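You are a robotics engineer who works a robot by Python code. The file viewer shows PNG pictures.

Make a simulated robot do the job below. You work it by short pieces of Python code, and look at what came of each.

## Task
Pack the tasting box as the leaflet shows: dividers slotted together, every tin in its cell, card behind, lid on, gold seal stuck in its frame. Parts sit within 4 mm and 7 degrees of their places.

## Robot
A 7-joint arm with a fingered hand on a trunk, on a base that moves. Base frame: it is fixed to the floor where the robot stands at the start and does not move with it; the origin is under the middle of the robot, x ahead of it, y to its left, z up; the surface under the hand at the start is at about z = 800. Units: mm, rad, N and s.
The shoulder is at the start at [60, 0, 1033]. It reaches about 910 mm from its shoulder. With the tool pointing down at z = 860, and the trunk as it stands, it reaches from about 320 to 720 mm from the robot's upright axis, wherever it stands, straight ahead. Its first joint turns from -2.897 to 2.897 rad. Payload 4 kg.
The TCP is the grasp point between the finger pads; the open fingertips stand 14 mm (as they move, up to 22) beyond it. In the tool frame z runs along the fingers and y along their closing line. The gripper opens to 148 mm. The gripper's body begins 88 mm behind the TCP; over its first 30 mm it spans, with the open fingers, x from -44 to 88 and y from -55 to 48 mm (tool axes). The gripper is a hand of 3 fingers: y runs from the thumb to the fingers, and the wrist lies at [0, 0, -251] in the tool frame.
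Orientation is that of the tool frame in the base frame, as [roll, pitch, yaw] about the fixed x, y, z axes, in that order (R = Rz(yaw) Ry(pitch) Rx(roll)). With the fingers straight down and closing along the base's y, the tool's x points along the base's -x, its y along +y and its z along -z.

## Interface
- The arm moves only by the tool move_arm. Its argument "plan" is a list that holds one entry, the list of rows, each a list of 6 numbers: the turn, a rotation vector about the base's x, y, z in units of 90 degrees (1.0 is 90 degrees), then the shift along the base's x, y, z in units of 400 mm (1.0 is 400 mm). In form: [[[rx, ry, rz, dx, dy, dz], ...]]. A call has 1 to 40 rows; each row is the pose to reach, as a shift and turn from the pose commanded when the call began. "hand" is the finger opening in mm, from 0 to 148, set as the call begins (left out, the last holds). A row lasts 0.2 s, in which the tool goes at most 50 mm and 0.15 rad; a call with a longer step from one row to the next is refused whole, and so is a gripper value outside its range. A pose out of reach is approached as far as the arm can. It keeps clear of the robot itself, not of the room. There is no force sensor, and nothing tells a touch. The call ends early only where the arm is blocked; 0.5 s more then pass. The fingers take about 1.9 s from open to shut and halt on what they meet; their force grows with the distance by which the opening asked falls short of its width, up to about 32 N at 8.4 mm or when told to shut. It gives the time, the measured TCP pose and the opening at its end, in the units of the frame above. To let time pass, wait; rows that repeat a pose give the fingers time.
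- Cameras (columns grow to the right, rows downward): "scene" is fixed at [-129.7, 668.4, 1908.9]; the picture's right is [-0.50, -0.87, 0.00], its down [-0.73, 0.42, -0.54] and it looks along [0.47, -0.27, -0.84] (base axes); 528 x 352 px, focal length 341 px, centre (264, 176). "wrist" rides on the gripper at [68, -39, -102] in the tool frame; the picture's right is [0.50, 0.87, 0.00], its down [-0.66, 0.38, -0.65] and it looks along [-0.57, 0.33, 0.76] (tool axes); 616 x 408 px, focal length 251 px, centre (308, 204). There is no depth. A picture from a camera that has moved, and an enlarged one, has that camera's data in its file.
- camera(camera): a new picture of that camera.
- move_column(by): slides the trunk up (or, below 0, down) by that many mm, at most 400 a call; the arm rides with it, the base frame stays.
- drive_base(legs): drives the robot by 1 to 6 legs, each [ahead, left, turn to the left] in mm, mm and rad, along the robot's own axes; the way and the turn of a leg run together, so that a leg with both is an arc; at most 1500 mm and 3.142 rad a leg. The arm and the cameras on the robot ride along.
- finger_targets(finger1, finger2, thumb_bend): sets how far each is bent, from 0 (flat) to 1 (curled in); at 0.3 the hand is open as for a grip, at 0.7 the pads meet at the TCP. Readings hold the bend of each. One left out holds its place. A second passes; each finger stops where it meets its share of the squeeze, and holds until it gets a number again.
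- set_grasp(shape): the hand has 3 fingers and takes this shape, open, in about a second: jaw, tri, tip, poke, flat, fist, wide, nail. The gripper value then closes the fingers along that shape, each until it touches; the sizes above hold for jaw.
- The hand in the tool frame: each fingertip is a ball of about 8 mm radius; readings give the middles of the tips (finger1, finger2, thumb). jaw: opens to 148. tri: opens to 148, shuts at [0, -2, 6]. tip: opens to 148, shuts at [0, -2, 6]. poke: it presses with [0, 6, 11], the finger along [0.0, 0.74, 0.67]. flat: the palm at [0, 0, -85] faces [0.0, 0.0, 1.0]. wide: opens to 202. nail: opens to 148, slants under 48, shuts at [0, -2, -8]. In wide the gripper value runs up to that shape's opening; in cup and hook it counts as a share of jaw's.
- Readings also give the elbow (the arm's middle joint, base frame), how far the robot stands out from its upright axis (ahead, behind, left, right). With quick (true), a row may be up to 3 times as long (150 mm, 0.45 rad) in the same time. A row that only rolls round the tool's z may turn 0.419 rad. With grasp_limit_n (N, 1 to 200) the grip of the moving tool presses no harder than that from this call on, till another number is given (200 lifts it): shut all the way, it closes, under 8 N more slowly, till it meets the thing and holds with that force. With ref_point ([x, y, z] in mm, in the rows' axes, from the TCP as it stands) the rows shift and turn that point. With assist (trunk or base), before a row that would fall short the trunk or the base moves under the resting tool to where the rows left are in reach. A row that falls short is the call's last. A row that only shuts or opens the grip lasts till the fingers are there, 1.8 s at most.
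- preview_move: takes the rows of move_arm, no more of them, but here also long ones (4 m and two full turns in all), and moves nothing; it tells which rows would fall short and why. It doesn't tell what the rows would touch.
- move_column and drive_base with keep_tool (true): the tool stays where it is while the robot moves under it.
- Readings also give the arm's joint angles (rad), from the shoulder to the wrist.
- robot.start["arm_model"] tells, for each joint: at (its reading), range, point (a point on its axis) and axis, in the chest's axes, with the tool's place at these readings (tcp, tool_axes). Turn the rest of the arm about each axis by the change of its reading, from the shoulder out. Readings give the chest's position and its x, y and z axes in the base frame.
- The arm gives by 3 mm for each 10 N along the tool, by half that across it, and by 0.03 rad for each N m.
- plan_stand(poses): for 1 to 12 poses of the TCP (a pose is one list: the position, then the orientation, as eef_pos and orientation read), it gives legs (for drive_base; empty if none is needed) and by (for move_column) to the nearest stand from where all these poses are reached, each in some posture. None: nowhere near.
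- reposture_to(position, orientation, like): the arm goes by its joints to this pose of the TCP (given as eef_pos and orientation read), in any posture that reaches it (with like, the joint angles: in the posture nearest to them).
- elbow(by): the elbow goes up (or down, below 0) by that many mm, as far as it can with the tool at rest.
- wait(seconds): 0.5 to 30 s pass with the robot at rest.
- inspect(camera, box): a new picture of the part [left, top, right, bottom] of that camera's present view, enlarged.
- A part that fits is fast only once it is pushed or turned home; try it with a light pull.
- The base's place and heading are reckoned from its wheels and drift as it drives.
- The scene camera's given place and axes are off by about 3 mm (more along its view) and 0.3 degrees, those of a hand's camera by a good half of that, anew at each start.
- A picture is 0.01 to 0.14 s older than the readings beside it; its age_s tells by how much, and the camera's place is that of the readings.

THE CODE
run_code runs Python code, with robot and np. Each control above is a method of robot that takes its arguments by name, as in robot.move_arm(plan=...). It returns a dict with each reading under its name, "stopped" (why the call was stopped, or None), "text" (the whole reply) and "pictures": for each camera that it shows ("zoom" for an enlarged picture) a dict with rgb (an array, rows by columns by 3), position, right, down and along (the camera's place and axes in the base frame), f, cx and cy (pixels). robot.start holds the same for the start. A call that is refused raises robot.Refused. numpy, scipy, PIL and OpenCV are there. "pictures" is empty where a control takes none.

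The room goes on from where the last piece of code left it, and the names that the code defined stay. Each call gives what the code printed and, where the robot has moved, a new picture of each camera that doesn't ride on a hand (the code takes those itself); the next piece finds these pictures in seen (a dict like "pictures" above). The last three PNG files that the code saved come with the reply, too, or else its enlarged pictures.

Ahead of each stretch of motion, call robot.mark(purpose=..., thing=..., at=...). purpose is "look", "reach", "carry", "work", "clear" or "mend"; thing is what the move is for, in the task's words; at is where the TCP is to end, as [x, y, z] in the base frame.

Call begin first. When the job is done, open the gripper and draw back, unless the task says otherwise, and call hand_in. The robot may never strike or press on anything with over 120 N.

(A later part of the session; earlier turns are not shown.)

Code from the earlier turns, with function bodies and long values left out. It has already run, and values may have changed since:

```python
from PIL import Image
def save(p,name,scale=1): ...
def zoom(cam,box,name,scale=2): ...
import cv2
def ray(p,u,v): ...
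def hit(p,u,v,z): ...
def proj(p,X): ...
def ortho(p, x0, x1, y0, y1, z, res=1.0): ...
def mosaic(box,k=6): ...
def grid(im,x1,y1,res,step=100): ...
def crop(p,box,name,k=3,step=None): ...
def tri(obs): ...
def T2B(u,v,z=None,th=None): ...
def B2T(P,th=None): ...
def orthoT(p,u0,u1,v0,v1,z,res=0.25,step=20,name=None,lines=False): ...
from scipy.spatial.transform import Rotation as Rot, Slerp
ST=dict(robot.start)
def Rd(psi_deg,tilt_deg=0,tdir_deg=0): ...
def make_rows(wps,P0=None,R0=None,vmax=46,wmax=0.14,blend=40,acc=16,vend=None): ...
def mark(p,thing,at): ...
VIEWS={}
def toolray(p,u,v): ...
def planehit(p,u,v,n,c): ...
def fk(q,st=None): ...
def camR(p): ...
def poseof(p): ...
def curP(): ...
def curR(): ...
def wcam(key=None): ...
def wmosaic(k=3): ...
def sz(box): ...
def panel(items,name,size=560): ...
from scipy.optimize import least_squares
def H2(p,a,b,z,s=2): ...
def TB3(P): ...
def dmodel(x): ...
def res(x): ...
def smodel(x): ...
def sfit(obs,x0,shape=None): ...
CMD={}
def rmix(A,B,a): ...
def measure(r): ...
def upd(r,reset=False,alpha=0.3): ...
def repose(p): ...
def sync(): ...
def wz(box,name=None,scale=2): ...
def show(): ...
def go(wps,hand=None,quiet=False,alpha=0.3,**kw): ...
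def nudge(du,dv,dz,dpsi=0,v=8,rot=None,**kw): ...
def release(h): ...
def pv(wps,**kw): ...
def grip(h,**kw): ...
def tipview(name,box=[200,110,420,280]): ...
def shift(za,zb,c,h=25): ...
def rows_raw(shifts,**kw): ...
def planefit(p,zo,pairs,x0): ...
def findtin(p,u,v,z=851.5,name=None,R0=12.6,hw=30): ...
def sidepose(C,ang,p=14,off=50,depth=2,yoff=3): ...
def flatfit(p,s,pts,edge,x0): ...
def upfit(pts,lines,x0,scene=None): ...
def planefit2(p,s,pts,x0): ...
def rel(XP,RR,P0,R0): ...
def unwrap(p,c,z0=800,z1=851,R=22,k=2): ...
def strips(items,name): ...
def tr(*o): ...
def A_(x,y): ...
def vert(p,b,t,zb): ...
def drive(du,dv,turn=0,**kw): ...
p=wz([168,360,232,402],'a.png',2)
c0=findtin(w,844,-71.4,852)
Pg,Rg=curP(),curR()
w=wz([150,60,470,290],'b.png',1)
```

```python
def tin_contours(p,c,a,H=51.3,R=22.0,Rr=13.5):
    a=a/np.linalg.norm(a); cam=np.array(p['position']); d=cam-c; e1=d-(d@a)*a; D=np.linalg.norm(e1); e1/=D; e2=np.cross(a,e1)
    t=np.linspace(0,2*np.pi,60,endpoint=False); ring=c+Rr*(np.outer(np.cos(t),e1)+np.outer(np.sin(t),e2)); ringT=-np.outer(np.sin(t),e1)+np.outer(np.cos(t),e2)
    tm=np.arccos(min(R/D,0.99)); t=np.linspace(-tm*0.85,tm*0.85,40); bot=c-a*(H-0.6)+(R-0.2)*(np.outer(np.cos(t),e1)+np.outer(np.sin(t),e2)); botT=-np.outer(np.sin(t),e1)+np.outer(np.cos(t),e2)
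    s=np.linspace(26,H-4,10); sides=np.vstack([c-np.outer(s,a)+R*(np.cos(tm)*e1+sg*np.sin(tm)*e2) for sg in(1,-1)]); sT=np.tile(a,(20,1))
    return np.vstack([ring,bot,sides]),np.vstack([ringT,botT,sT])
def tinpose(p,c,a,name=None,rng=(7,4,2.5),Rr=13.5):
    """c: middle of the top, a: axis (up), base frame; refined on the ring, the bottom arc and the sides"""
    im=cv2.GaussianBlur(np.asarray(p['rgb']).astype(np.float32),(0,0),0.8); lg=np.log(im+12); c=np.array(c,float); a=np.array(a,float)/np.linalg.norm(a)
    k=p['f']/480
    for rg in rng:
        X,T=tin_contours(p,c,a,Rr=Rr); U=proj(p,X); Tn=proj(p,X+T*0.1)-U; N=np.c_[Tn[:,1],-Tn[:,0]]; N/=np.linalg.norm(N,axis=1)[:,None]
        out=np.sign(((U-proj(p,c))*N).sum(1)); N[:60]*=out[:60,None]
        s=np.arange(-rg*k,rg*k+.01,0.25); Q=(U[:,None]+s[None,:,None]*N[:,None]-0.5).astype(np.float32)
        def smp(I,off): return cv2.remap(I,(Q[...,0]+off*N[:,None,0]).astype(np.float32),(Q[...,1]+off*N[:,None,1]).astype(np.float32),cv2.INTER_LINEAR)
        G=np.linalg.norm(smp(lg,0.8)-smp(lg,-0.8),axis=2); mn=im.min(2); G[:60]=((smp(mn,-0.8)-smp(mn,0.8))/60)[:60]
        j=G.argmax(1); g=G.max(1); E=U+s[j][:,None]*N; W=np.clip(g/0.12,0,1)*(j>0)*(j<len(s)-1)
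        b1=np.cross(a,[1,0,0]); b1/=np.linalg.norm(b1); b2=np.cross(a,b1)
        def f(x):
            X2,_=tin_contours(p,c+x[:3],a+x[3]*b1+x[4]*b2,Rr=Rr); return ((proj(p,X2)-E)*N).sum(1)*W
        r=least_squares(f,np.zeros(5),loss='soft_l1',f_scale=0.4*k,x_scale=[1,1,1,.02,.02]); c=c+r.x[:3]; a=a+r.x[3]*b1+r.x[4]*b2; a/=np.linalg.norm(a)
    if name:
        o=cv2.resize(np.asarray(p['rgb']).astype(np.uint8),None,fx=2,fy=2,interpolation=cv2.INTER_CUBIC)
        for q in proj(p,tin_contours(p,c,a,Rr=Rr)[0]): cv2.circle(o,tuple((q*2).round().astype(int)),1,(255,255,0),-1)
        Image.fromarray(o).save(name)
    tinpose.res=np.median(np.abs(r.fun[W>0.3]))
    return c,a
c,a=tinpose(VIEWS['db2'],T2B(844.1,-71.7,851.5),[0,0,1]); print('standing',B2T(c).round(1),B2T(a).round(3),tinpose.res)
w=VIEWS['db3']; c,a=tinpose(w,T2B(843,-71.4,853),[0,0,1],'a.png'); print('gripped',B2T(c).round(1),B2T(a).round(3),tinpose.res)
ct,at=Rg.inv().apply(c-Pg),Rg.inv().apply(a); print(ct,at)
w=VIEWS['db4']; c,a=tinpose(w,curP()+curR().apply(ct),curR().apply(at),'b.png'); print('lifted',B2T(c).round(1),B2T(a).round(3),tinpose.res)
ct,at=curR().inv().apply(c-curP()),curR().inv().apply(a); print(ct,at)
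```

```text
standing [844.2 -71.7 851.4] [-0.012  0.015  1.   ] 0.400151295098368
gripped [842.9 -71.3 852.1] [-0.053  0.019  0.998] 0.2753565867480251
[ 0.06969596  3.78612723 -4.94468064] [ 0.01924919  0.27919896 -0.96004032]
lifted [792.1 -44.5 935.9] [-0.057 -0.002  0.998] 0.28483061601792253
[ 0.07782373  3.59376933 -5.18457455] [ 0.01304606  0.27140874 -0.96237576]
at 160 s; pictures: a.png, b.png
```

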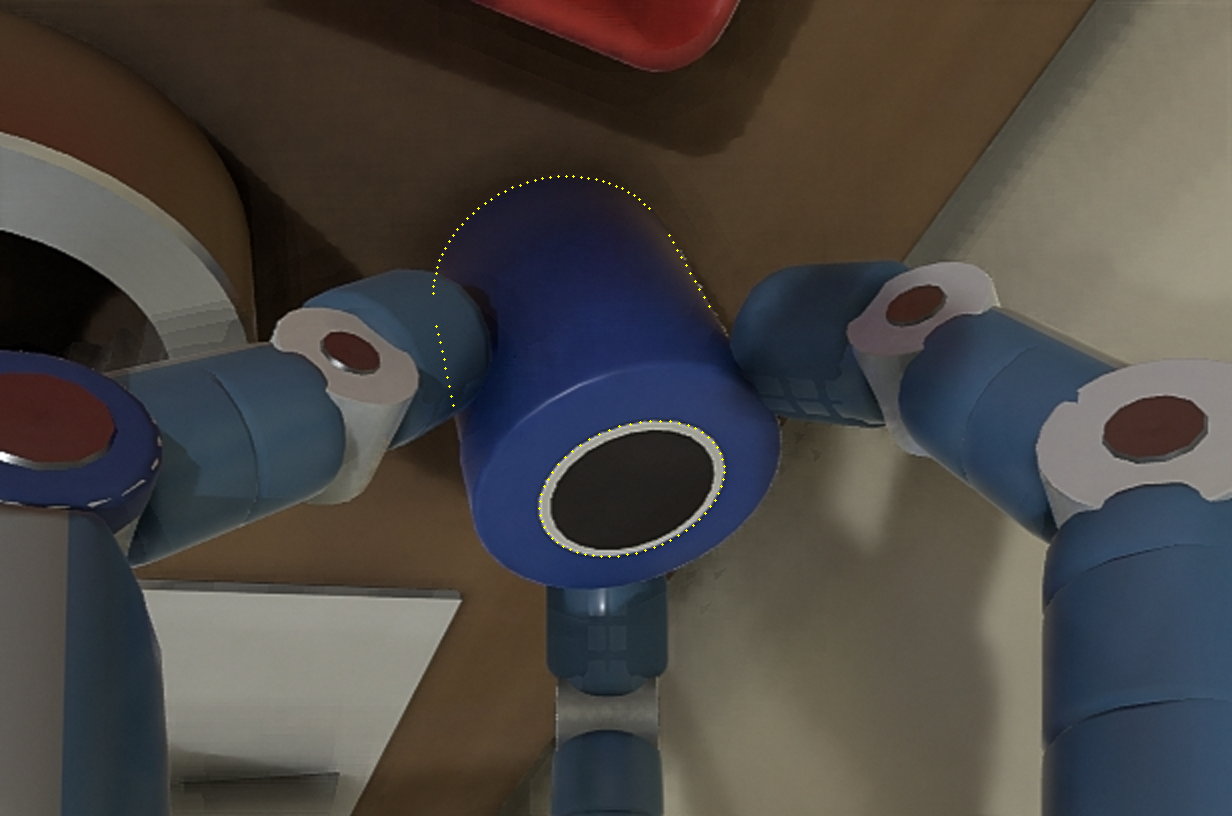

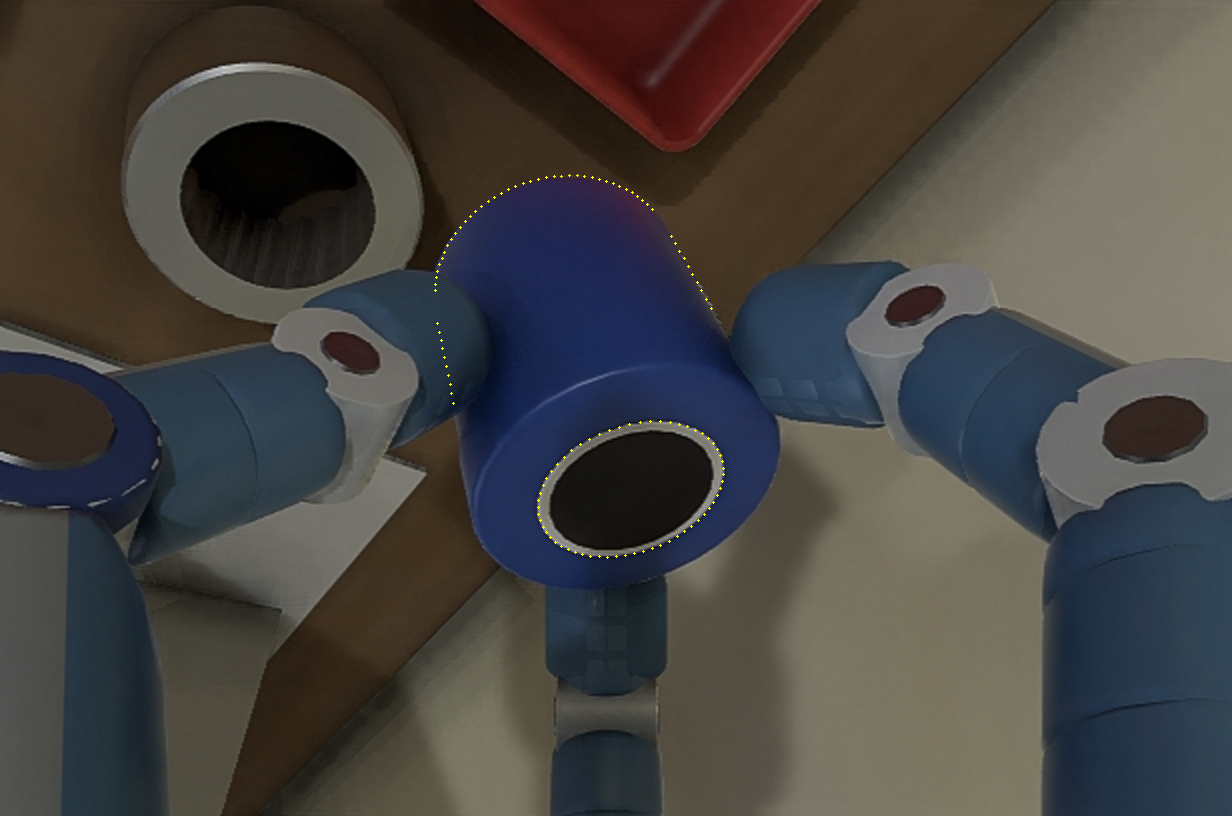

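```python
tin_contours.__defaults__=(50.3,22.0,13.5)
def dirT(az): return T2B(np.cos(np.radians(az)),np.sin(np.radians(az)),0)
def frame(a,l):
    a=a/np.linalg.norm(a); l=l-(l@a)*a; l/=np.linalg.norm(l); return Rot.from_matrix(np.stack([l,np.cross(a,l),a],1))
HELD={}
def held_pose(u,v,ztop,az=180):
    R=frame(np.array([0,0,1.]),dirT(az))*frame(HELD['a'],HELD['l']).inv(); return T2B(u,v,ztop)-R.apply(HELD['c']),R
def psi_of(R):
    y=B2T(R.apply([0,1,0])); return np.degrees(np.arctan2(y[1],y[0]))
w=VIEWS['db4']; c,a=tinpose(w,curP()+curR().apply(ct),curR().apply(at))
HELD.update(c=curR().inv().apply(c-curP()),a=curR().inv().apply(a),l=Rg.inv().apply(dirT(-3))); print(HELD)
BOX=dict(c=np.array([445.3,272.3]),z=838.0,th=np.radians(-0.45)); PITCH=50.65
def cell(row,col):  # row 0 back..2 front, col 0 left..3 right
    x=(1-row)*PITCH; y=(1.5-col)*PITCH; c,s=np.cos(BOX['th']),np.sin(BOX['th']); return BOX['c']+np.array([c*x-s*y,s*x+c*y])
P,R=held_pose(*cell(0,3),838+50.5+12); print(B2T(P),psi_of(R))
wps=[(T2B(660,70,945),Rd(90,16,90),32),(P+[0,0,18]+T2B(20,-14,0),Rd(168,16,168),30),(P,R,15)]
r=pv(wps)
if 'every row' in r['text']:
    go(wps); w=wmosaic(); save(w,'a.png',1); VIEWS['db5']=w
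```

```text
{'c': array([ 0.37953613,  3.39220714, -5.6280529 ]), 'a': array([ 0.00961594,  0.2781666 , -0.96048471]), 'l': array([0.04776086, 0.94240945, 0.33103373])}
[497.05786523 196.16575691 894.14709292] 177.0679919879302
25 rows; every row is in reach
fingertips at the last pose, as now bent (base frame): [[399.0, 320.0, 894.0], [385.0, 368.0, 893.0], [431.0, 354.0, 882.0]]
t 164.9 T [496.5 195.7 894.5] err [-0.7 -0.5  0.5] psi -183.18 zaxisT [-0.2823  0.0025 -0.9593] open 44.2 q [-0.119, 0.873, 1.031, 1.555, -0.55, 1.344, -2.183] stop None
at 165 s; pictures: scene, a.png
```

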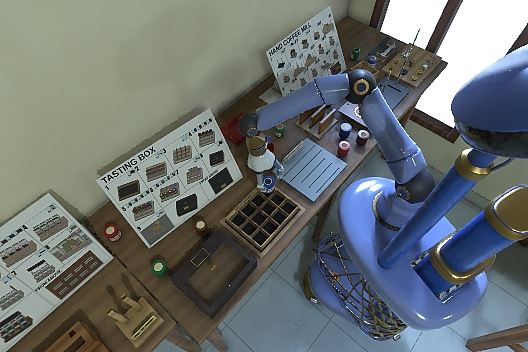

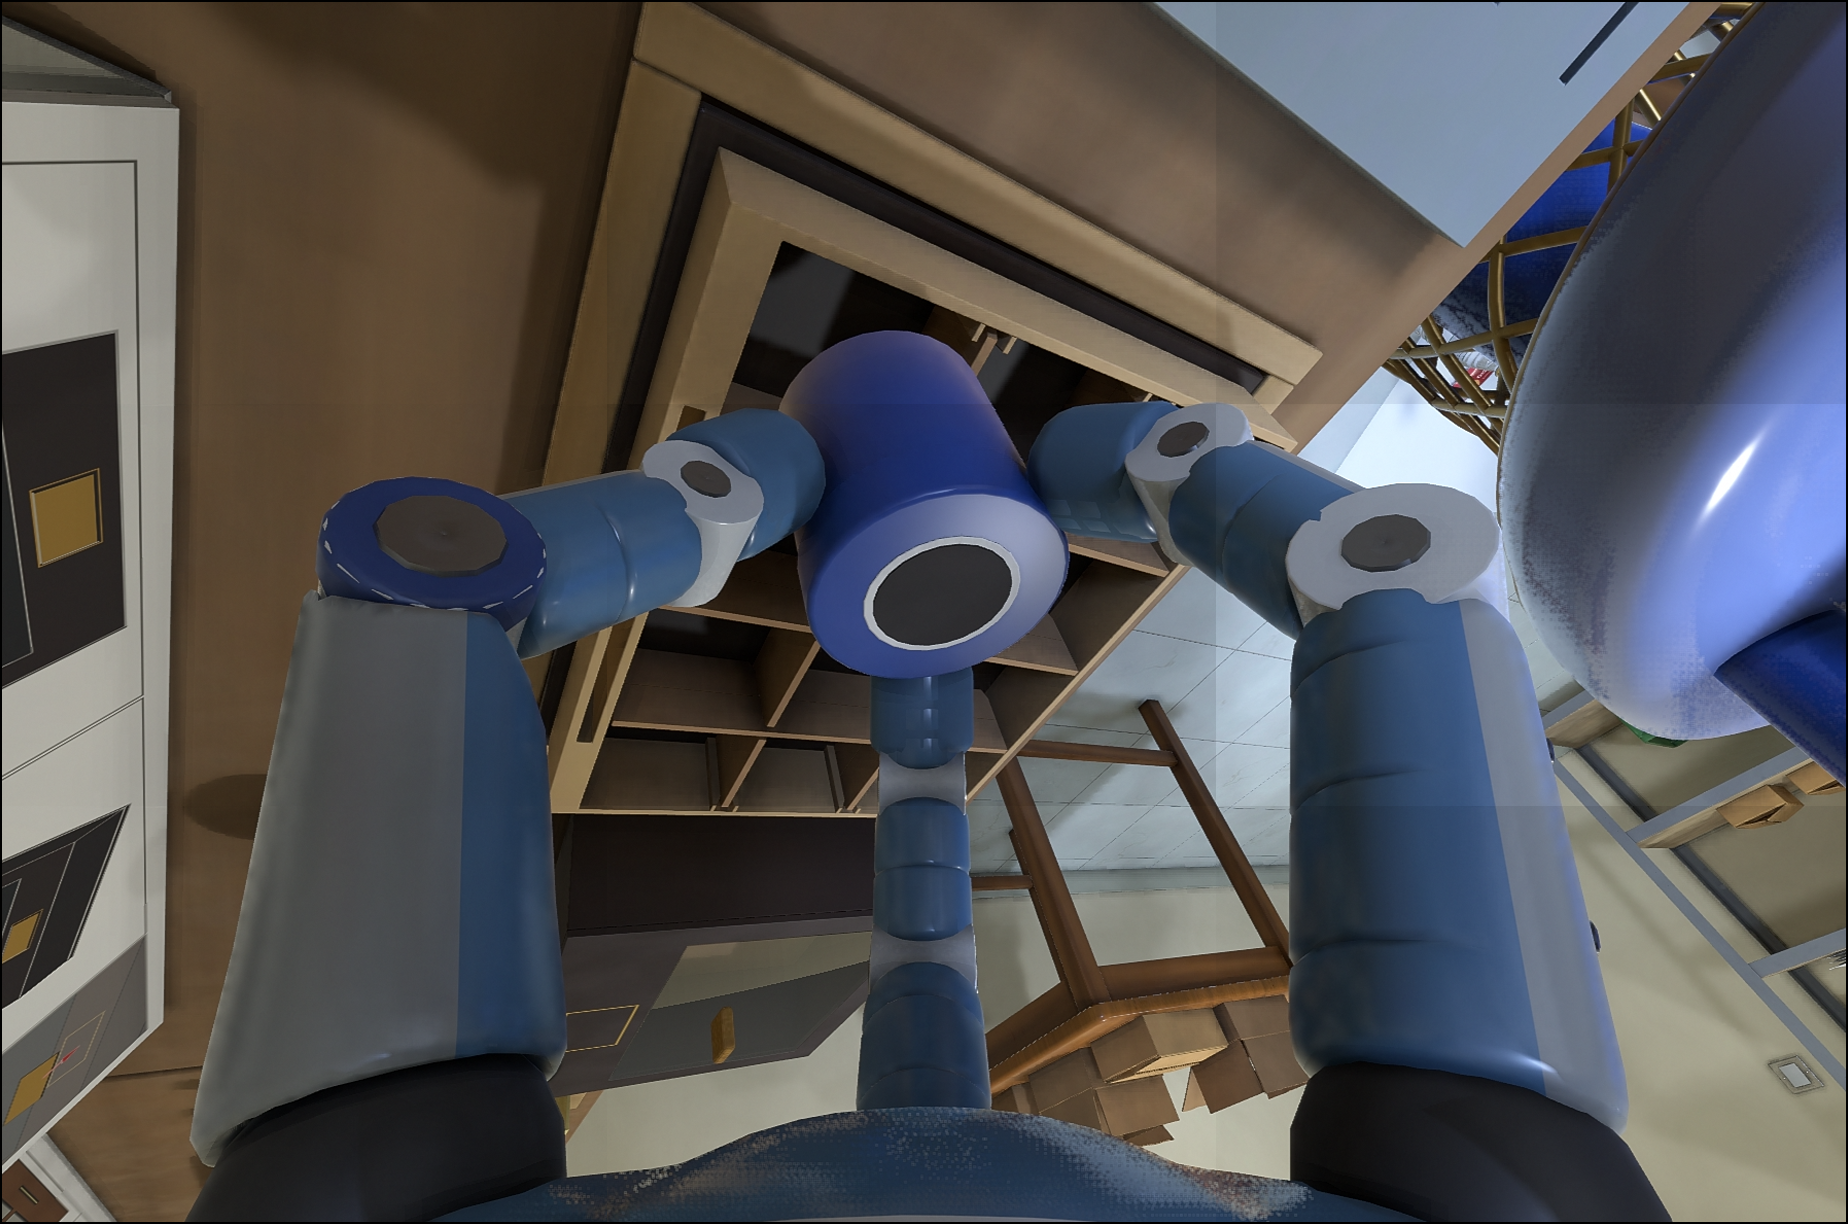

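```python
HX,HY=74.75,100.0
def box_edges():
    E=[] # (point xy, direction, outward normal from the wood)
    def seg(a,b,n):
        a,b=np.array(a,float),np.array(b,float); L=np.linalg.norm(b-a)
        for s in np.arange(7,L-6.9,2.5): E.append((a+(b-a)*s/L,(b-a)/L,np.array(n,float)))
    xs=[-HX-1.25,-PITCH/2,PITCH/2,HX+1.25]; ys=[-HY-1.25,-PITCH,0,PITCH,HY+1.25]
    for i,x in enumerate(xs):
        for j in range(4):
            if i<3: seg((x+1.25,ys[j]),(x+1.25,ys[j+1]),(1,0))
            if i>0: seg((x-1.25,ys[j]),(x-1.25,ys[j+1]),(-1,0))
    for j,y in enumerate(ys):
        for i in range(3):
            if j<4: seg((xs[i],y+1.25),(xs[i+1],y+1.25),(0,1))
            if j>0: seg((xs[i],y-1.25),(xs[i+1],y-1.25),(0,-1))
    return [np.array(a) for a in zip(*E)]
BE=box_edges()
def boxfit(p,B=None,name=None,rng=(3.5,1.5,1.0),near=None,fixth=False):
    B=dict(B or BOX); im=cv2.GaussianBlur(np.asarray(p['rgb']).astype(np.float32),(0,0),0.8); cam=B2T(np.array(p['position']))
    x=np.array([*B['c'],B['z'],B['th']]); x0=x.copy()
    def W3(x,Q):
        c,s=np.cos(x[3]),np.sin(x[3]); return TB3(np.stack([x[0]+c*Q[...,0]-s*Q[...,1],x[1]+s*Q[...,0]+c*Q[...,1],np.full(Q.shape[:-1],x[2])],-1))
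    Pq,Dq,Nq=BE; far=((Pq+x[:2]-cam[:2])*Nq).sum(1)>6; Pq,Dq,Nq=Pq[far],Dq[far],Nq[far]
    def smp(Q):
        U=(proj(p,W3(x,Q))-0.5).astype(np.float32); return cv2.remap(im,U[...,0],U[...,1],cv2.INTER_LINEAR,borderValue=0)
    for rg in rng:
        s=np.arange(-rg,rg+.01,0.05); Q=Pq[:,None]+s[None,:,None]*Nq[:,None]
        A,Bk=smp(Q-0.4*Nq[:,None]),smp(Q+0.4*Nq[:,None]); I=smp(Q-1.0*Nq[:,None])
        wood=(I[...,0]>I[...,2]*1.08)&(I[...,0]>60)&(I[...,1]>0.68*I[...,0])&(I[...,1]<1.0*I[...,0])&(Bk.sum(-1)>3)
        G=(A[...,0]-Bk[...,0])*wood; j=G.argmax(1); g=G.max(1); ok=(g>14)&(j>0)&(j<len(s)-1)
        Ept=proj(p,W3(x,Q[np.arange(len(j)),j]))[ok]; Po,Do=Pq[ok],Dq[ok]
        wt=np.ones(len(Po)) if near is None else 1/(1+(np.linalg.norm(Po+x[:2]-near,axis=1)/90)**2)
        def f(y):
            U=proj(p,W3(y,Po)); T=proj(p,W3(y,Po+Do))-U; T/=np.linalg.norm(T,axis=1)[:,None]
            return np.r_[((U-Ept)[:,0]*T[:,1]-(U-Ept)[:,1]*T[:,0])*wt,(y[2]-x0[2])*0.2,(y[3]-x0[3])*(300 if fixth else 10)]
        r=least_squares(f,x,loss='cauchy',f_scale=0.8*p['f']/753,x_scale=[1,1,1,.01]); x=r.x
    if name:
        o=np.asarray(p['rgb']).astype(np.uint8).copy()
        for q in proj(p,W3(x,Po)): cv2.circle(o,tuple((q-0.5).round().astype(int)),2,(0,255,0),-1)
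        for q in Ept: cv2.circle(o,tuple((q-0.5).round().astype(int)),1,(255,0,0),-1)
        Image.fromarray(o).save(name)
    print('box',x[:3].round(2),'deg',np.degrees(x[3]).round(2),'n',ok.sum(),'(u,v edges',(abs(Do[:,1])>.5).sum(),(abs(Do[:,0])>.5).sum(),') res',np.median(abs(r.fun)).round(2))
    return dict(c=x[:2],z=x[2],th=x[3])
def heldfit(w,name=None):
    c,a=tinpose(w,curP()+curR().apply(HELD['c']),curR().apply(HELD['a']),name,rng=(4,2.5))
    HELD.update(c=curR().inv().apply(c-curP()),a=curR().inv().apply(a)); cT,aT=B2T(c),B2T(a)
    print('tin top',cT.round(1),'axis',aT.round(3),'bottom',(cT-aT*50.3).round(1),'res',round(tinpose.res,2)); return cT,aT
w=VIEWS['db5']; B=boxfit(w,name='a.png',near=cell(0,3)); BOX.update(B); print('cell',cell(0,3)); cT,aT=heldfit(w)
```

```text
box [448.77 271.97 838.19] deg -0.27 n 175 (u,v edges 87 88 ) res 0.19
cell [499.05212018 195.75809059]
tin top [494.5 195.9 900.5] axis [0.009 0.007 1.   ] bottom [494.  195.5 850.2] res 0.24
at 165 s; pictures: a.png
```

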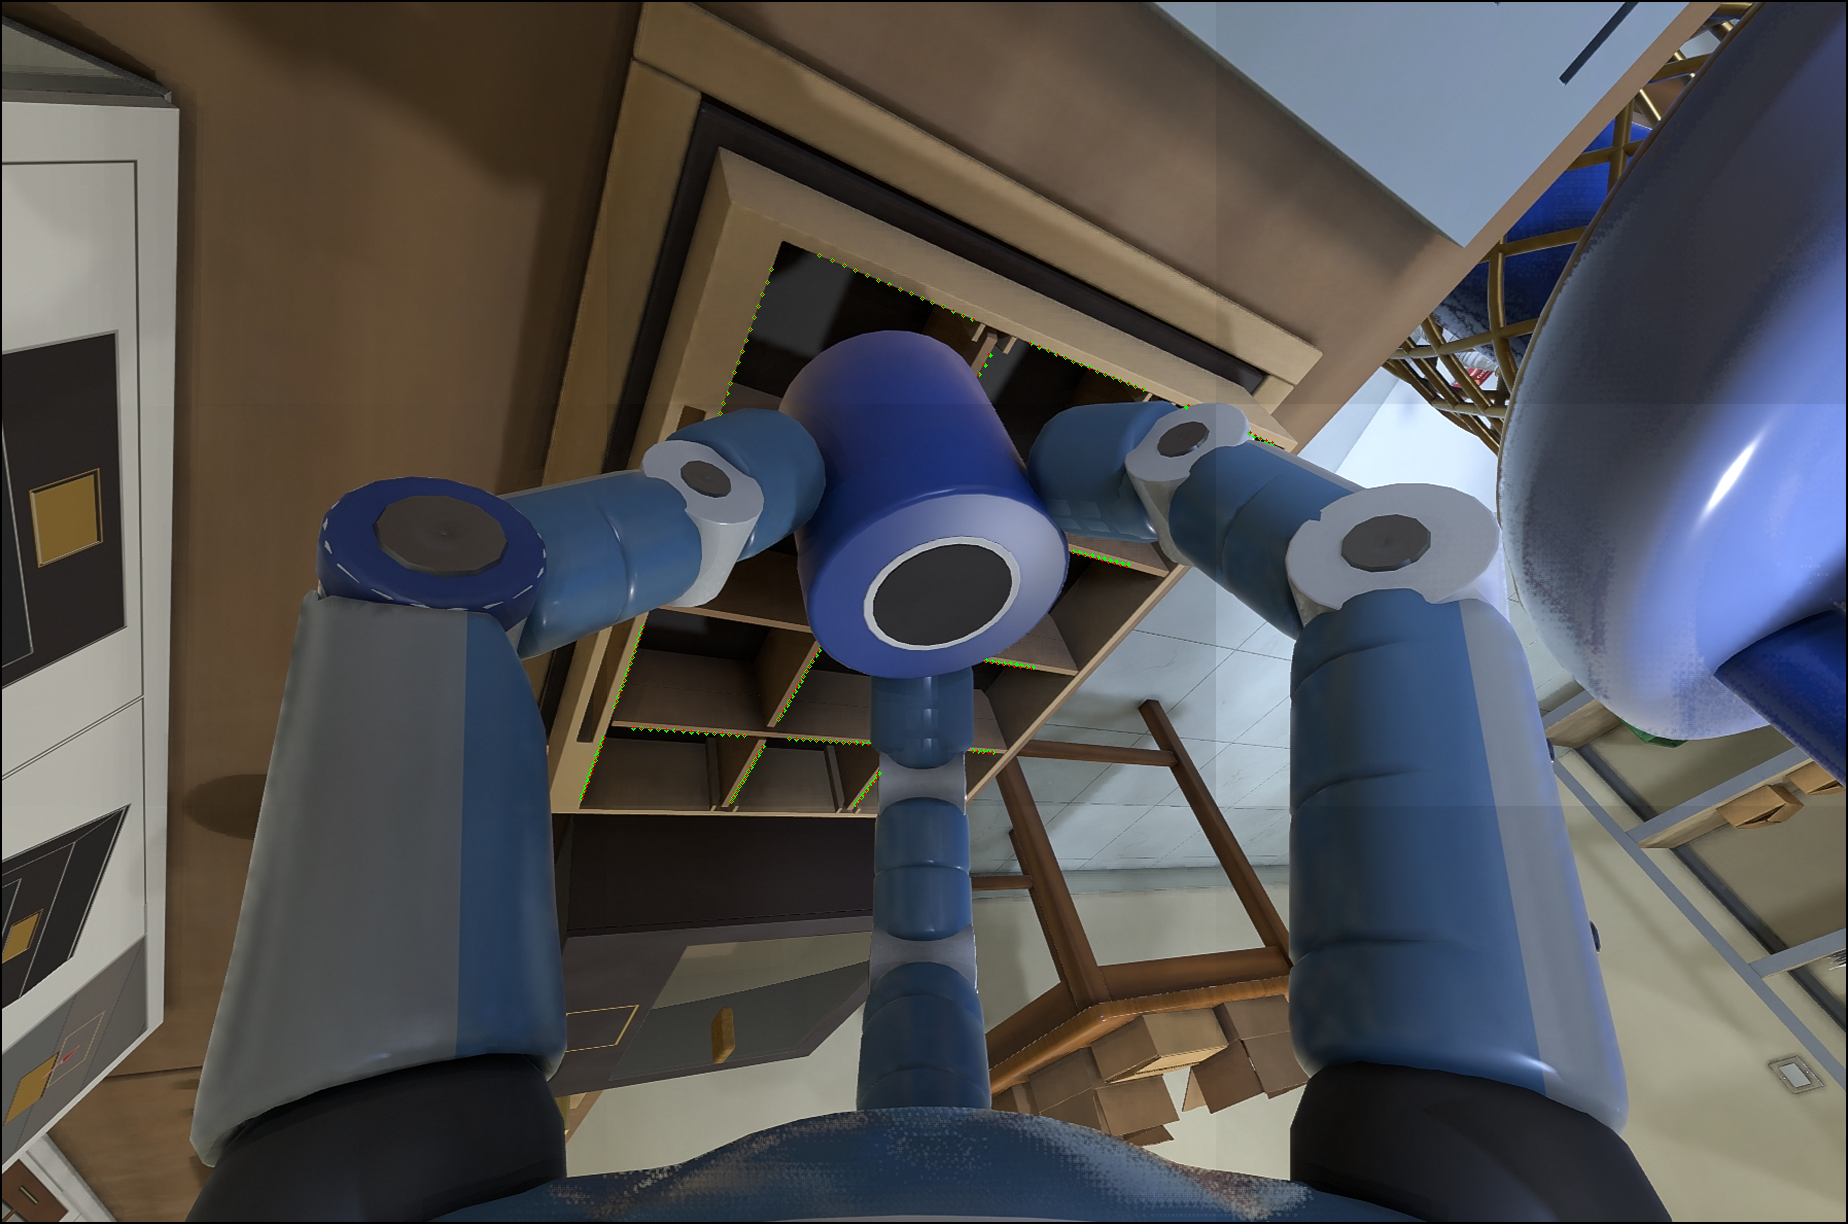

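```python
def align(rc,cT,aT,gap,v=8,rotfix=True):
    """shift so that the tin's bottom stands gap above the rim over the cell, upright"""
    tgt=np.r_[cell(*rc),BOX['z']+gap+50.3]; a=TB3(aT); dR=Rot.from_rotvec(np.cross(a,[0,0,1.])) if rotfix else Rot.identity()
    P=TB3(tgt)+dR.apply(curP()-TB3(cT)); return CMD['P']+(P-curP()),dR*CMD['R']
P,R=align((0,3),cT,aT,3.5)
go([(P,R,6)],alpha=0)
w=wmosaic(); B=boxfit(w,near=cell(0,3)); BOX.update(B); print('cell',cell(0,3)); cT,aT=heldfit(w)
def tipsT(): return np.array([B2T(curP()+curR().apply(t)) for t in ST['fingertips']])
print(tipsT().round(1))
```

```text
t 165.6 T [500.5 195.1 886. ] err [-1.4 -1.2  0.3] psi -182.92 zaxisT [-0.27    0.0137 -0.9628] open 44.2 q [-0.115, 0.885, 1.025, 1.562, -0.562, 1.316, -2.189] stop None
box [448.61 271.81 838.34] deg -0.21 n 172 (u,v edges 90 82 ) res 0.19
cell [498.98236081 195.64975012]
tin top [498.4 195.2 891.9] axis [-0.002 -0.005  1.   ] bottom [498.5 195.4 841.6] res 0.24
[[484.7 172.2 885.3]
 [487.2 221.9 885.6]
 [525.8 193.6 874.2]]
at 166 s; pictures: scene, 832_zoom.png, 833_zoom.png, 834_zoom.png
```

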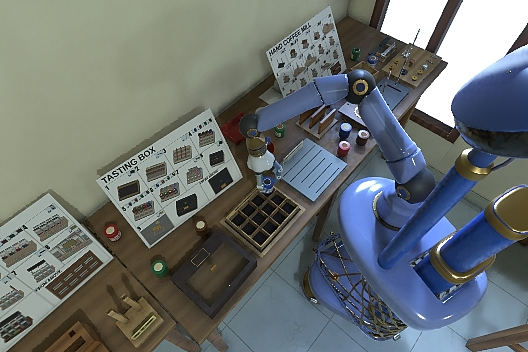

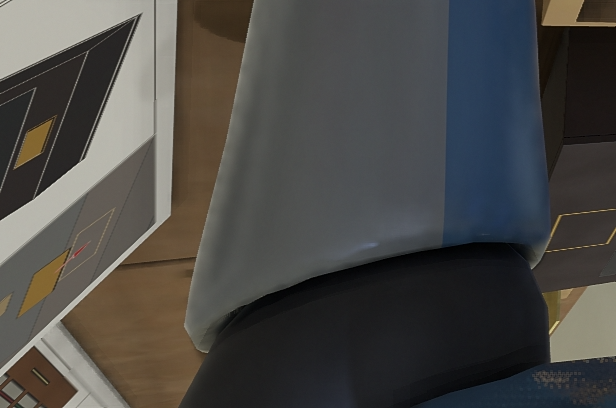

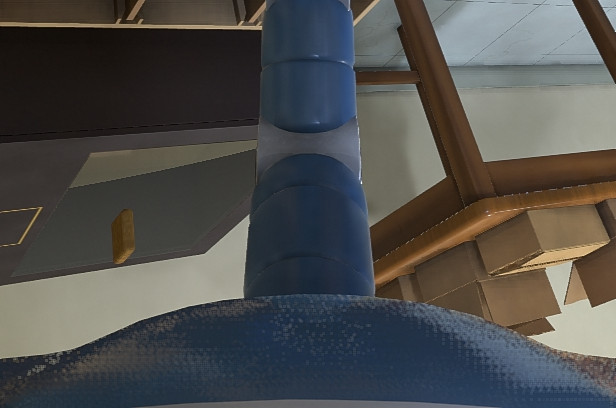

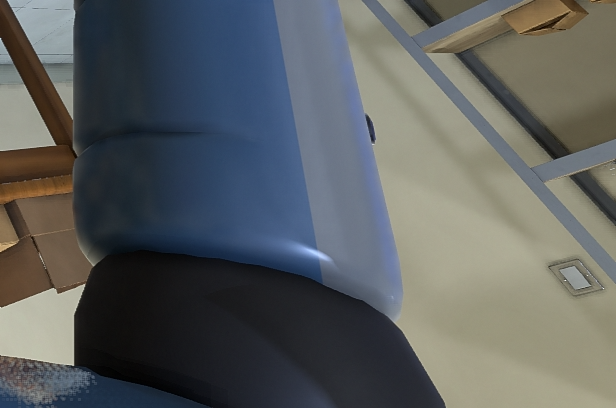

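```python
nudge(0.4,0.2,-25.3,v=8,alpha=0); print(tipsT().round(1))
mark('clear','dark blue tin',T2B(500,195,910))
release(53)
w=wz([150,60,470,290],'a.png',1)
print(ST['elbow'])
```

```text
t 166.9 T [501.4 195.9 859.7] err [-0.7 -0.3 -1.1] psi -182.94 zaxisT [-0.2679  0.0135 -0.9634] open 44.2 q [-0.129, 0.922, 0.995, 1.578, -0.592, 1.265, -2.182] stop None
[[485.6 173.1 859. ]
 [488.1 222.7 859.3]
 [526.7 194.4 848. ]]
[378.1, 84.9, 1219.5]
at 168 s; pictures: scene, a.png
```

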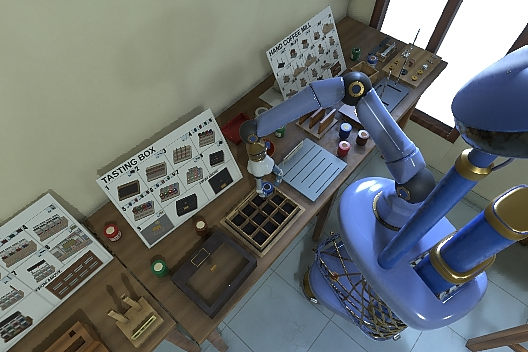

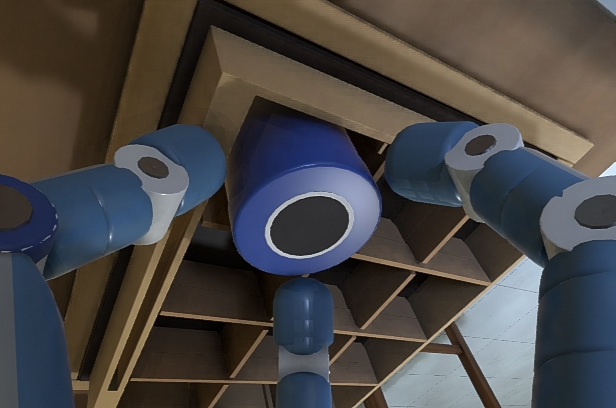

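```python
for z in (855,857,859): print(z,findtin(w,499,196,z).round(2))
wps=[(CMD['P']+[0,0,45],None,20),(T2B(500,60,935),Rd(165,5,177),44),(T2B(560,-340,935),Rd(135),46),(T2B(573,-432,888),Rd(129),25)]
r=pv(wps)
if 'every row' in r['text']:
    mark('reach','dark red tin',T2B(573,-434,848))
    go(wps,blend=[25,80,50]); print('elbow',B2T(np.array(ST['elbow'])))
    w=wmosaic(); save(w,'a.png',1); VIEWS['dr1']=w
    c,a=tinpose(w,T2B(*findtin(w,573,-434,851.3)[:2],851.3),[0,0,1]); print(B2T(c),B2T(a))
    strips([('dr',unwrap(w,B2T(c)[:2]))],'b.png')
```

```text
855 [496.99 198.12  13.91   0.95]
857 [498.44 196.53  13.61   0.95]
859 [499.84 194.94  13.3    0.95]
20 rows; every row is in reach
fingertips at the last pose, as now bent (base frame): [[653.0, -237.0, 882.0], [686.0, -188.0, 883.0], [712.0, -240.0, 883.0]]
t 172.7 T [ 571.  -431.7  887.4] err [-2.6  0.4 -0.8] psi 128.78 zaxisT [-0.0028  0.0019 -1.    ] open 55.1 q [0.66, 1.087, 0.737, 0.827, -0.649, 1.403, -2.712] stop None
elbow [ 292.90425155 -266.16113433 1165.5       ]
[ 569.55645545 -435.84261527  850.1409572 ] [-0.00271417 -0.05898895  0.99825495]
at 173 s; pictures: scene, a.png, b.png
```

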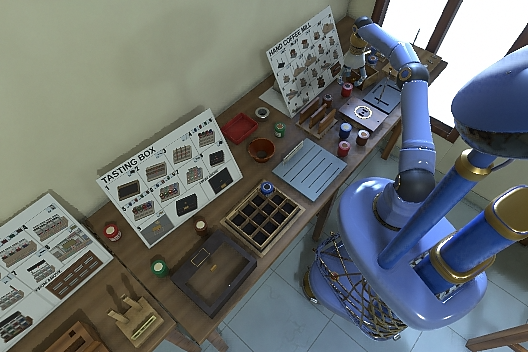

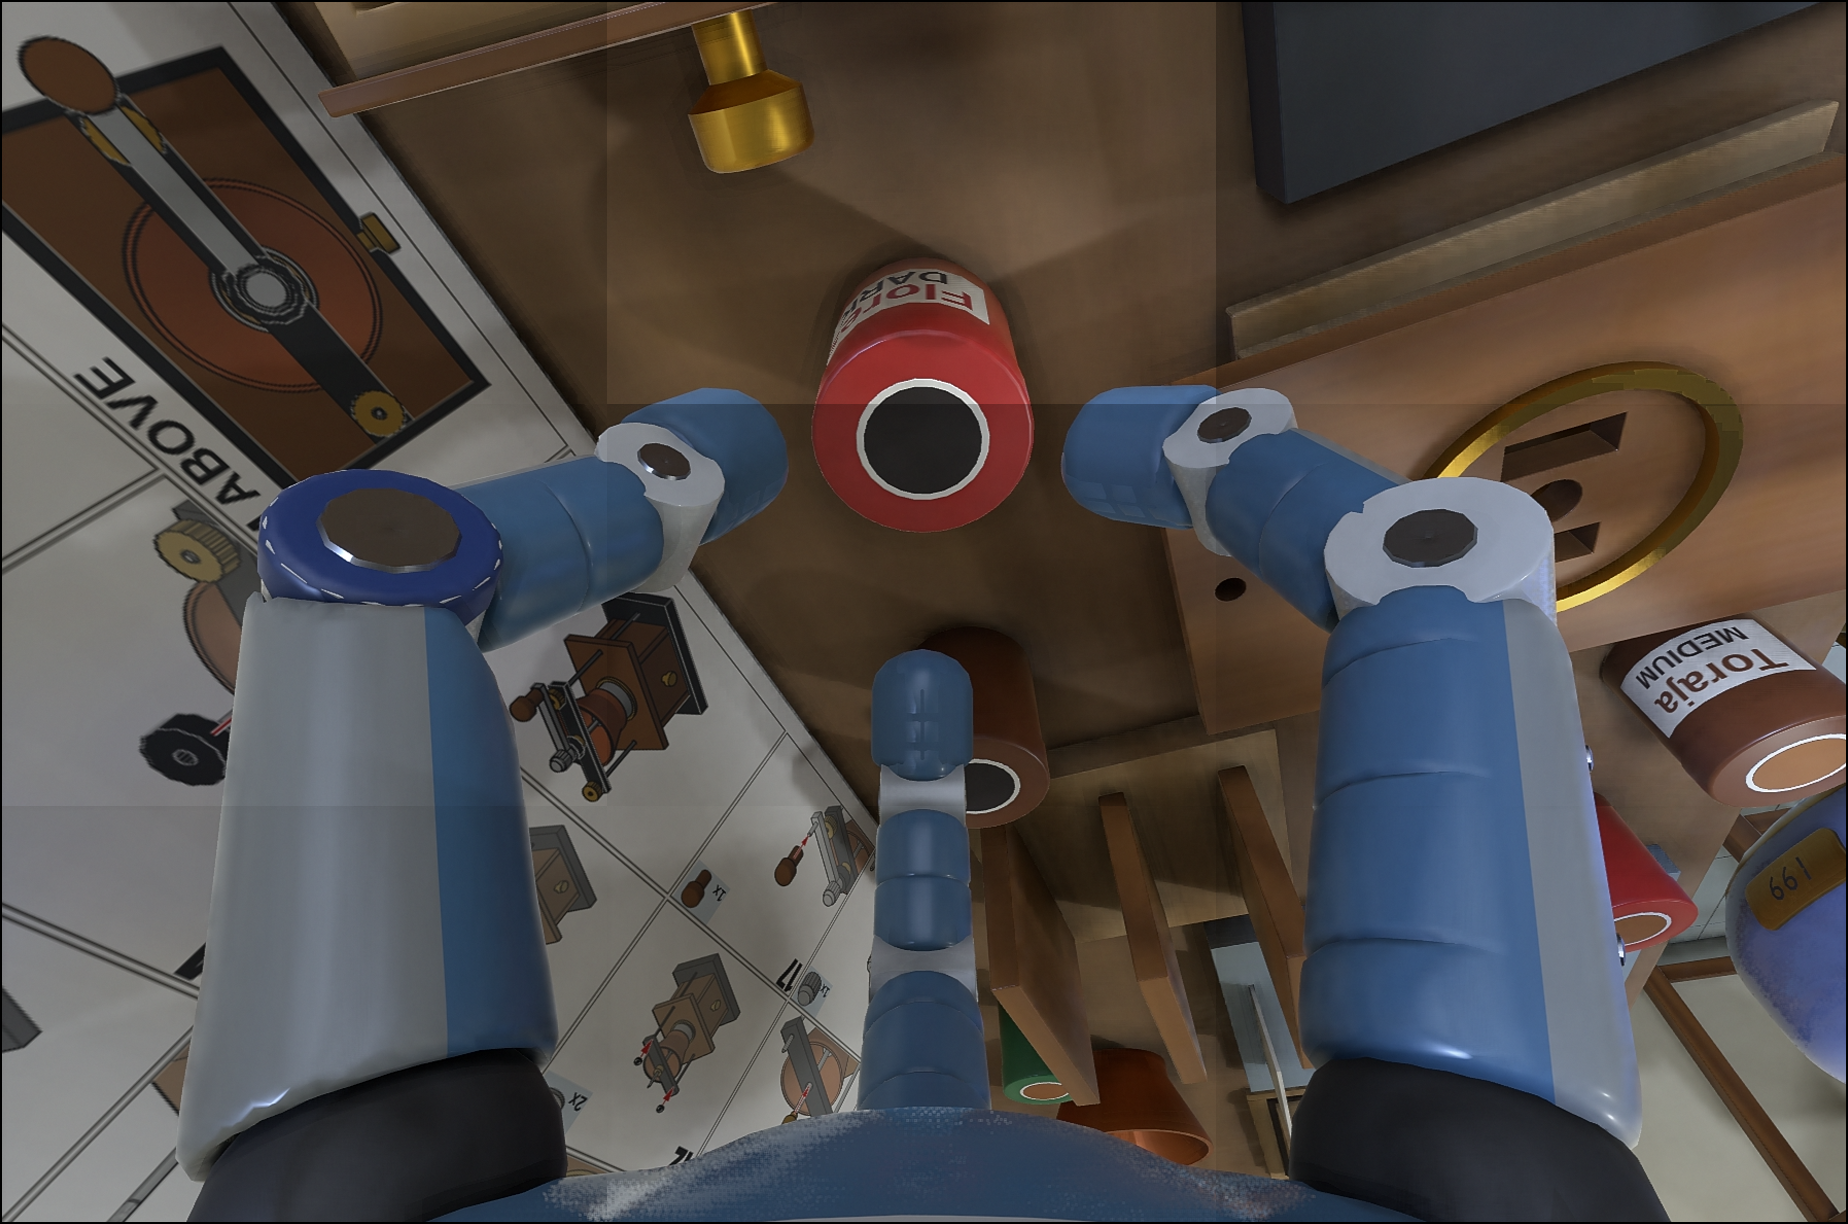

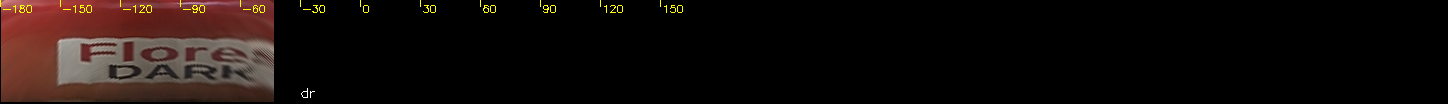

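```python
def standing(w,u,v,z=851.0,hw=30):
    for i in range(2):
        f=findtin(w,u,v,z,hw=hw); cam=B2T(np.array(w['position'])); P=np.array([f[0],f[1],z]); P=cam+(P-cam)*13.5/f[2]; u,v,z=P
    print('tin at',P.round(2),'score',round(f[3],2)); return P
def onz(w,P,z):
    cam=B2T(np.array(w['position'])); return cam+(P-cam)*(z-cam[2])/(P[2]-cam[2])
t=standing(w,570,-435); print('knob',H2(w,760,165,840,1),H2(w,805,148,840,1),H2(w,715,172,840,1))
def labelaz(w,t,name='b.png'):
    im=unwrap(w,t[:2],z0=t[2]-50.3,z1=t[2]); strips([('l',im)],name)
    s=im[38:80].astype(float); white=np.percentile(s.min(2),80,axis=0); vis=(s.sum(2)>0).all(0); d=np.roll(white,-2)-np.roll(white,2); ok=np.roll(vis,6)&np.roll(vis,-6); d[~ok]=0
    az=np.arange(-180,180,0.5)+0.25; i,j=d.argmax(),d.argmin(); print('label edges: rise',az[i],round(d[i]),'-> centre',az[i]+61,'| fall',az[j],round(d[j]),'-> centre',az[j]-61)
labelaz(w,t)
```

```text
tin at [ 569.26 -436.58  851.69] score 0.97
knob [ 578.4  -490.59  840.  ] [ 569.98 -490.02  840.  ] [ 586.22 -492.51  840.  ]
label edges: rise -150.25 99 -> centre -89.25 | fall -118.25 -19 -> centre -179.25
at 173 s; pictures: b.png
```

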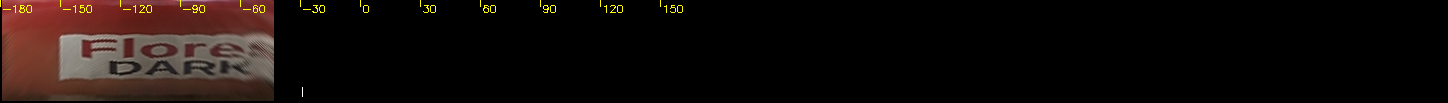

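```python
def pick(t,laz,psi=None,depth=8.0,tilt=0,tdir=0,force=8,v=14):
    R=Rd(psi,tilt,tdir) if psi is not None else Rot.from_rotvec(np.cross(curR().apply([0,0,1]),[0,0,-1.]))*CMD['R']
    P=TB3(np.array([t[0],t[1],t[2]-depth]))-R.apply([0.7,0,4.5])
    P=P+(CMD['P']-curP())*[0.6,0.6,0]
    go([(P+[0,0,20],R,v+4),(P,R,v)],blend=10)
    grip(30,grasp_limit_n=force)
    w=wz([150,60,470,290]); c=TB3(standing(w,t[0],t[1],t[2])); Ri=curR().inv()
    HELD.update(c=Ri.apply(c-curP()),a=Ri.apply([0,0,1.]),l=Ri.apply(dirT(laz))); print({k:v.round(3) for k,v in HELD.items()}); return w
w=pick(t,-89.7,psi=129); save(w,'b.png',1)
P,R=held_pose(*cell(0,2),838+50.3+22); print(B2T(P),psi_of(R))
wps=[(CMD['P']+[0,0,50],None,20),(T2B(555,-380,955),Rd(122),36),(T2B(510,150,950),Rd(50),44),(P,R,22)]
r=pv(wps)
if 'every row' in r['text'] and 42<ST['opening']<46:
    mark('carry','dark red tin',T2B(*cell(0,2),855))
    go(wps,blend=[25,50,60]); w=wmosaic(); BOX.update(boxfit(w,name='a.png',near=cell(0,2))); print('cell',cell(0,2)); cT,aT=heldfit(w)
```

```text
t 173.9 T [ 570.3 -436.8  847.8] err [-0.3 -0.7 -0.5] psi 128.84 zaxisT [-0.0017  0.     -1.    ] open 55.1 q [0.667, 1.136, 0.716, 0.855, -0.663, 1.33, -2.709] stop None
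opening 44.3 tips [[24.0, 12.9, 4.6], [-25.6, 12.2, 5.0], [0.1, -27.9, 5.3]] stop None
tin at [ 569.61 -438.69  853.65] score 0.97
{'c': array([ 1.759, -0.932, -5.767]), 'a': array([ 0.001,  0.   , -1.   ]), 'l': array([ 0.623, -0.782,  0.   ])}
[500.99047324 245.51024396 904.53169793] 38.54597428596135
24 rows; every row is in reach
fingertips at the last pose, as now bent (base frame): [[382.0, 420.0, 900.0], [423.0, 393.0, 900.0], [380.0, 372.0, 900.0]]
t 180.6 T [502.  245.7 903.9] err [ 1.2  0.3 -0.9] psi 38.67 zaxisT [-9.0e-04 -4.7e-03 -1.0e+00] open 29.3 q [-0.45, 0.585, 0.642, 1.679, -0.401, 1.019, 0.225] stop None
box [447.36 273.46 835.92] deg -0.24 n 111 (u,v edges 80 31 ) res 0.19
cell [497.90535074 247.92504198]
tin top [498.9 246.9 911.3] axis [-0.017  0.012  1.   ] bottom [499.8 246.4 861. ] res 1.13
at 181 s; pictures: scene, b.png, a.png
```

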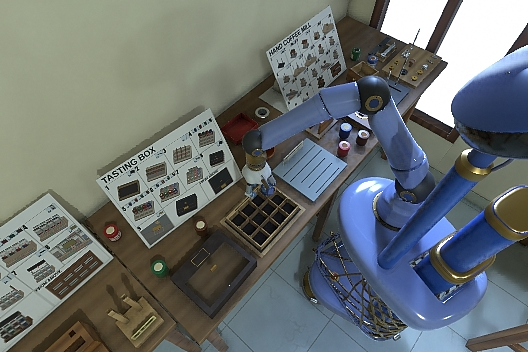

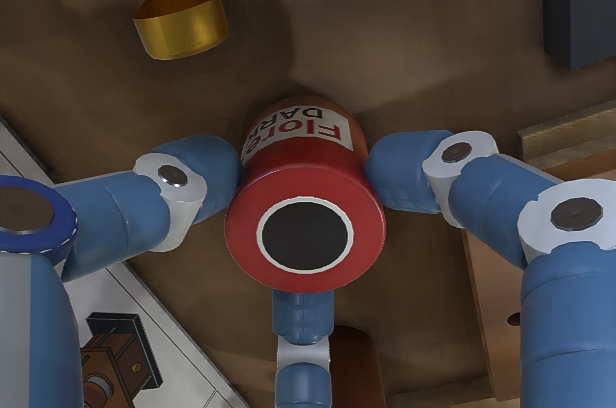

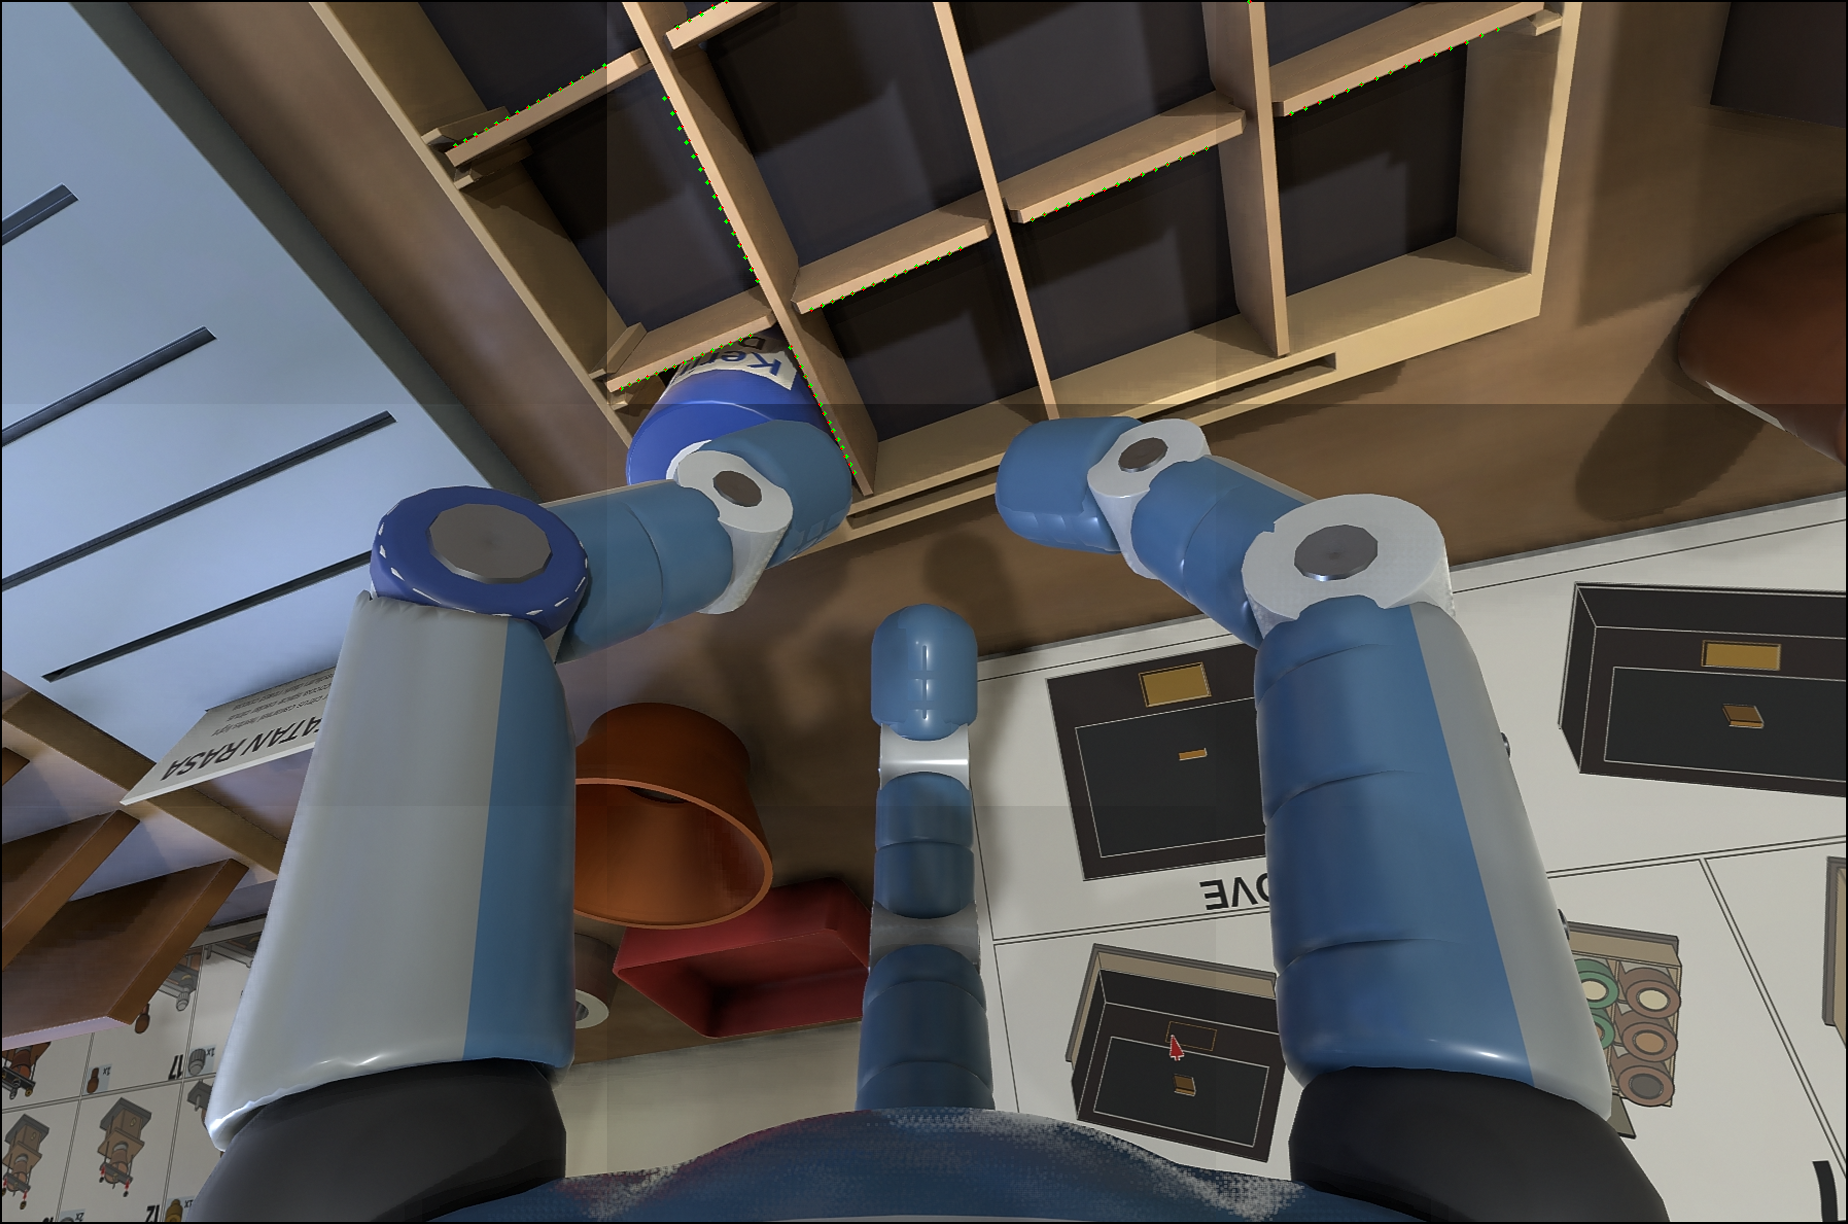

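```python
S2=mosaic([240,0,528,240])
orthoT(S2,250,940,-900,-50,802,0.6,50,'a.png')
Image.fromarray(S2['rgb']).save('b.png')
```

```text
at 181 s; pictures: a.png, b.png
```

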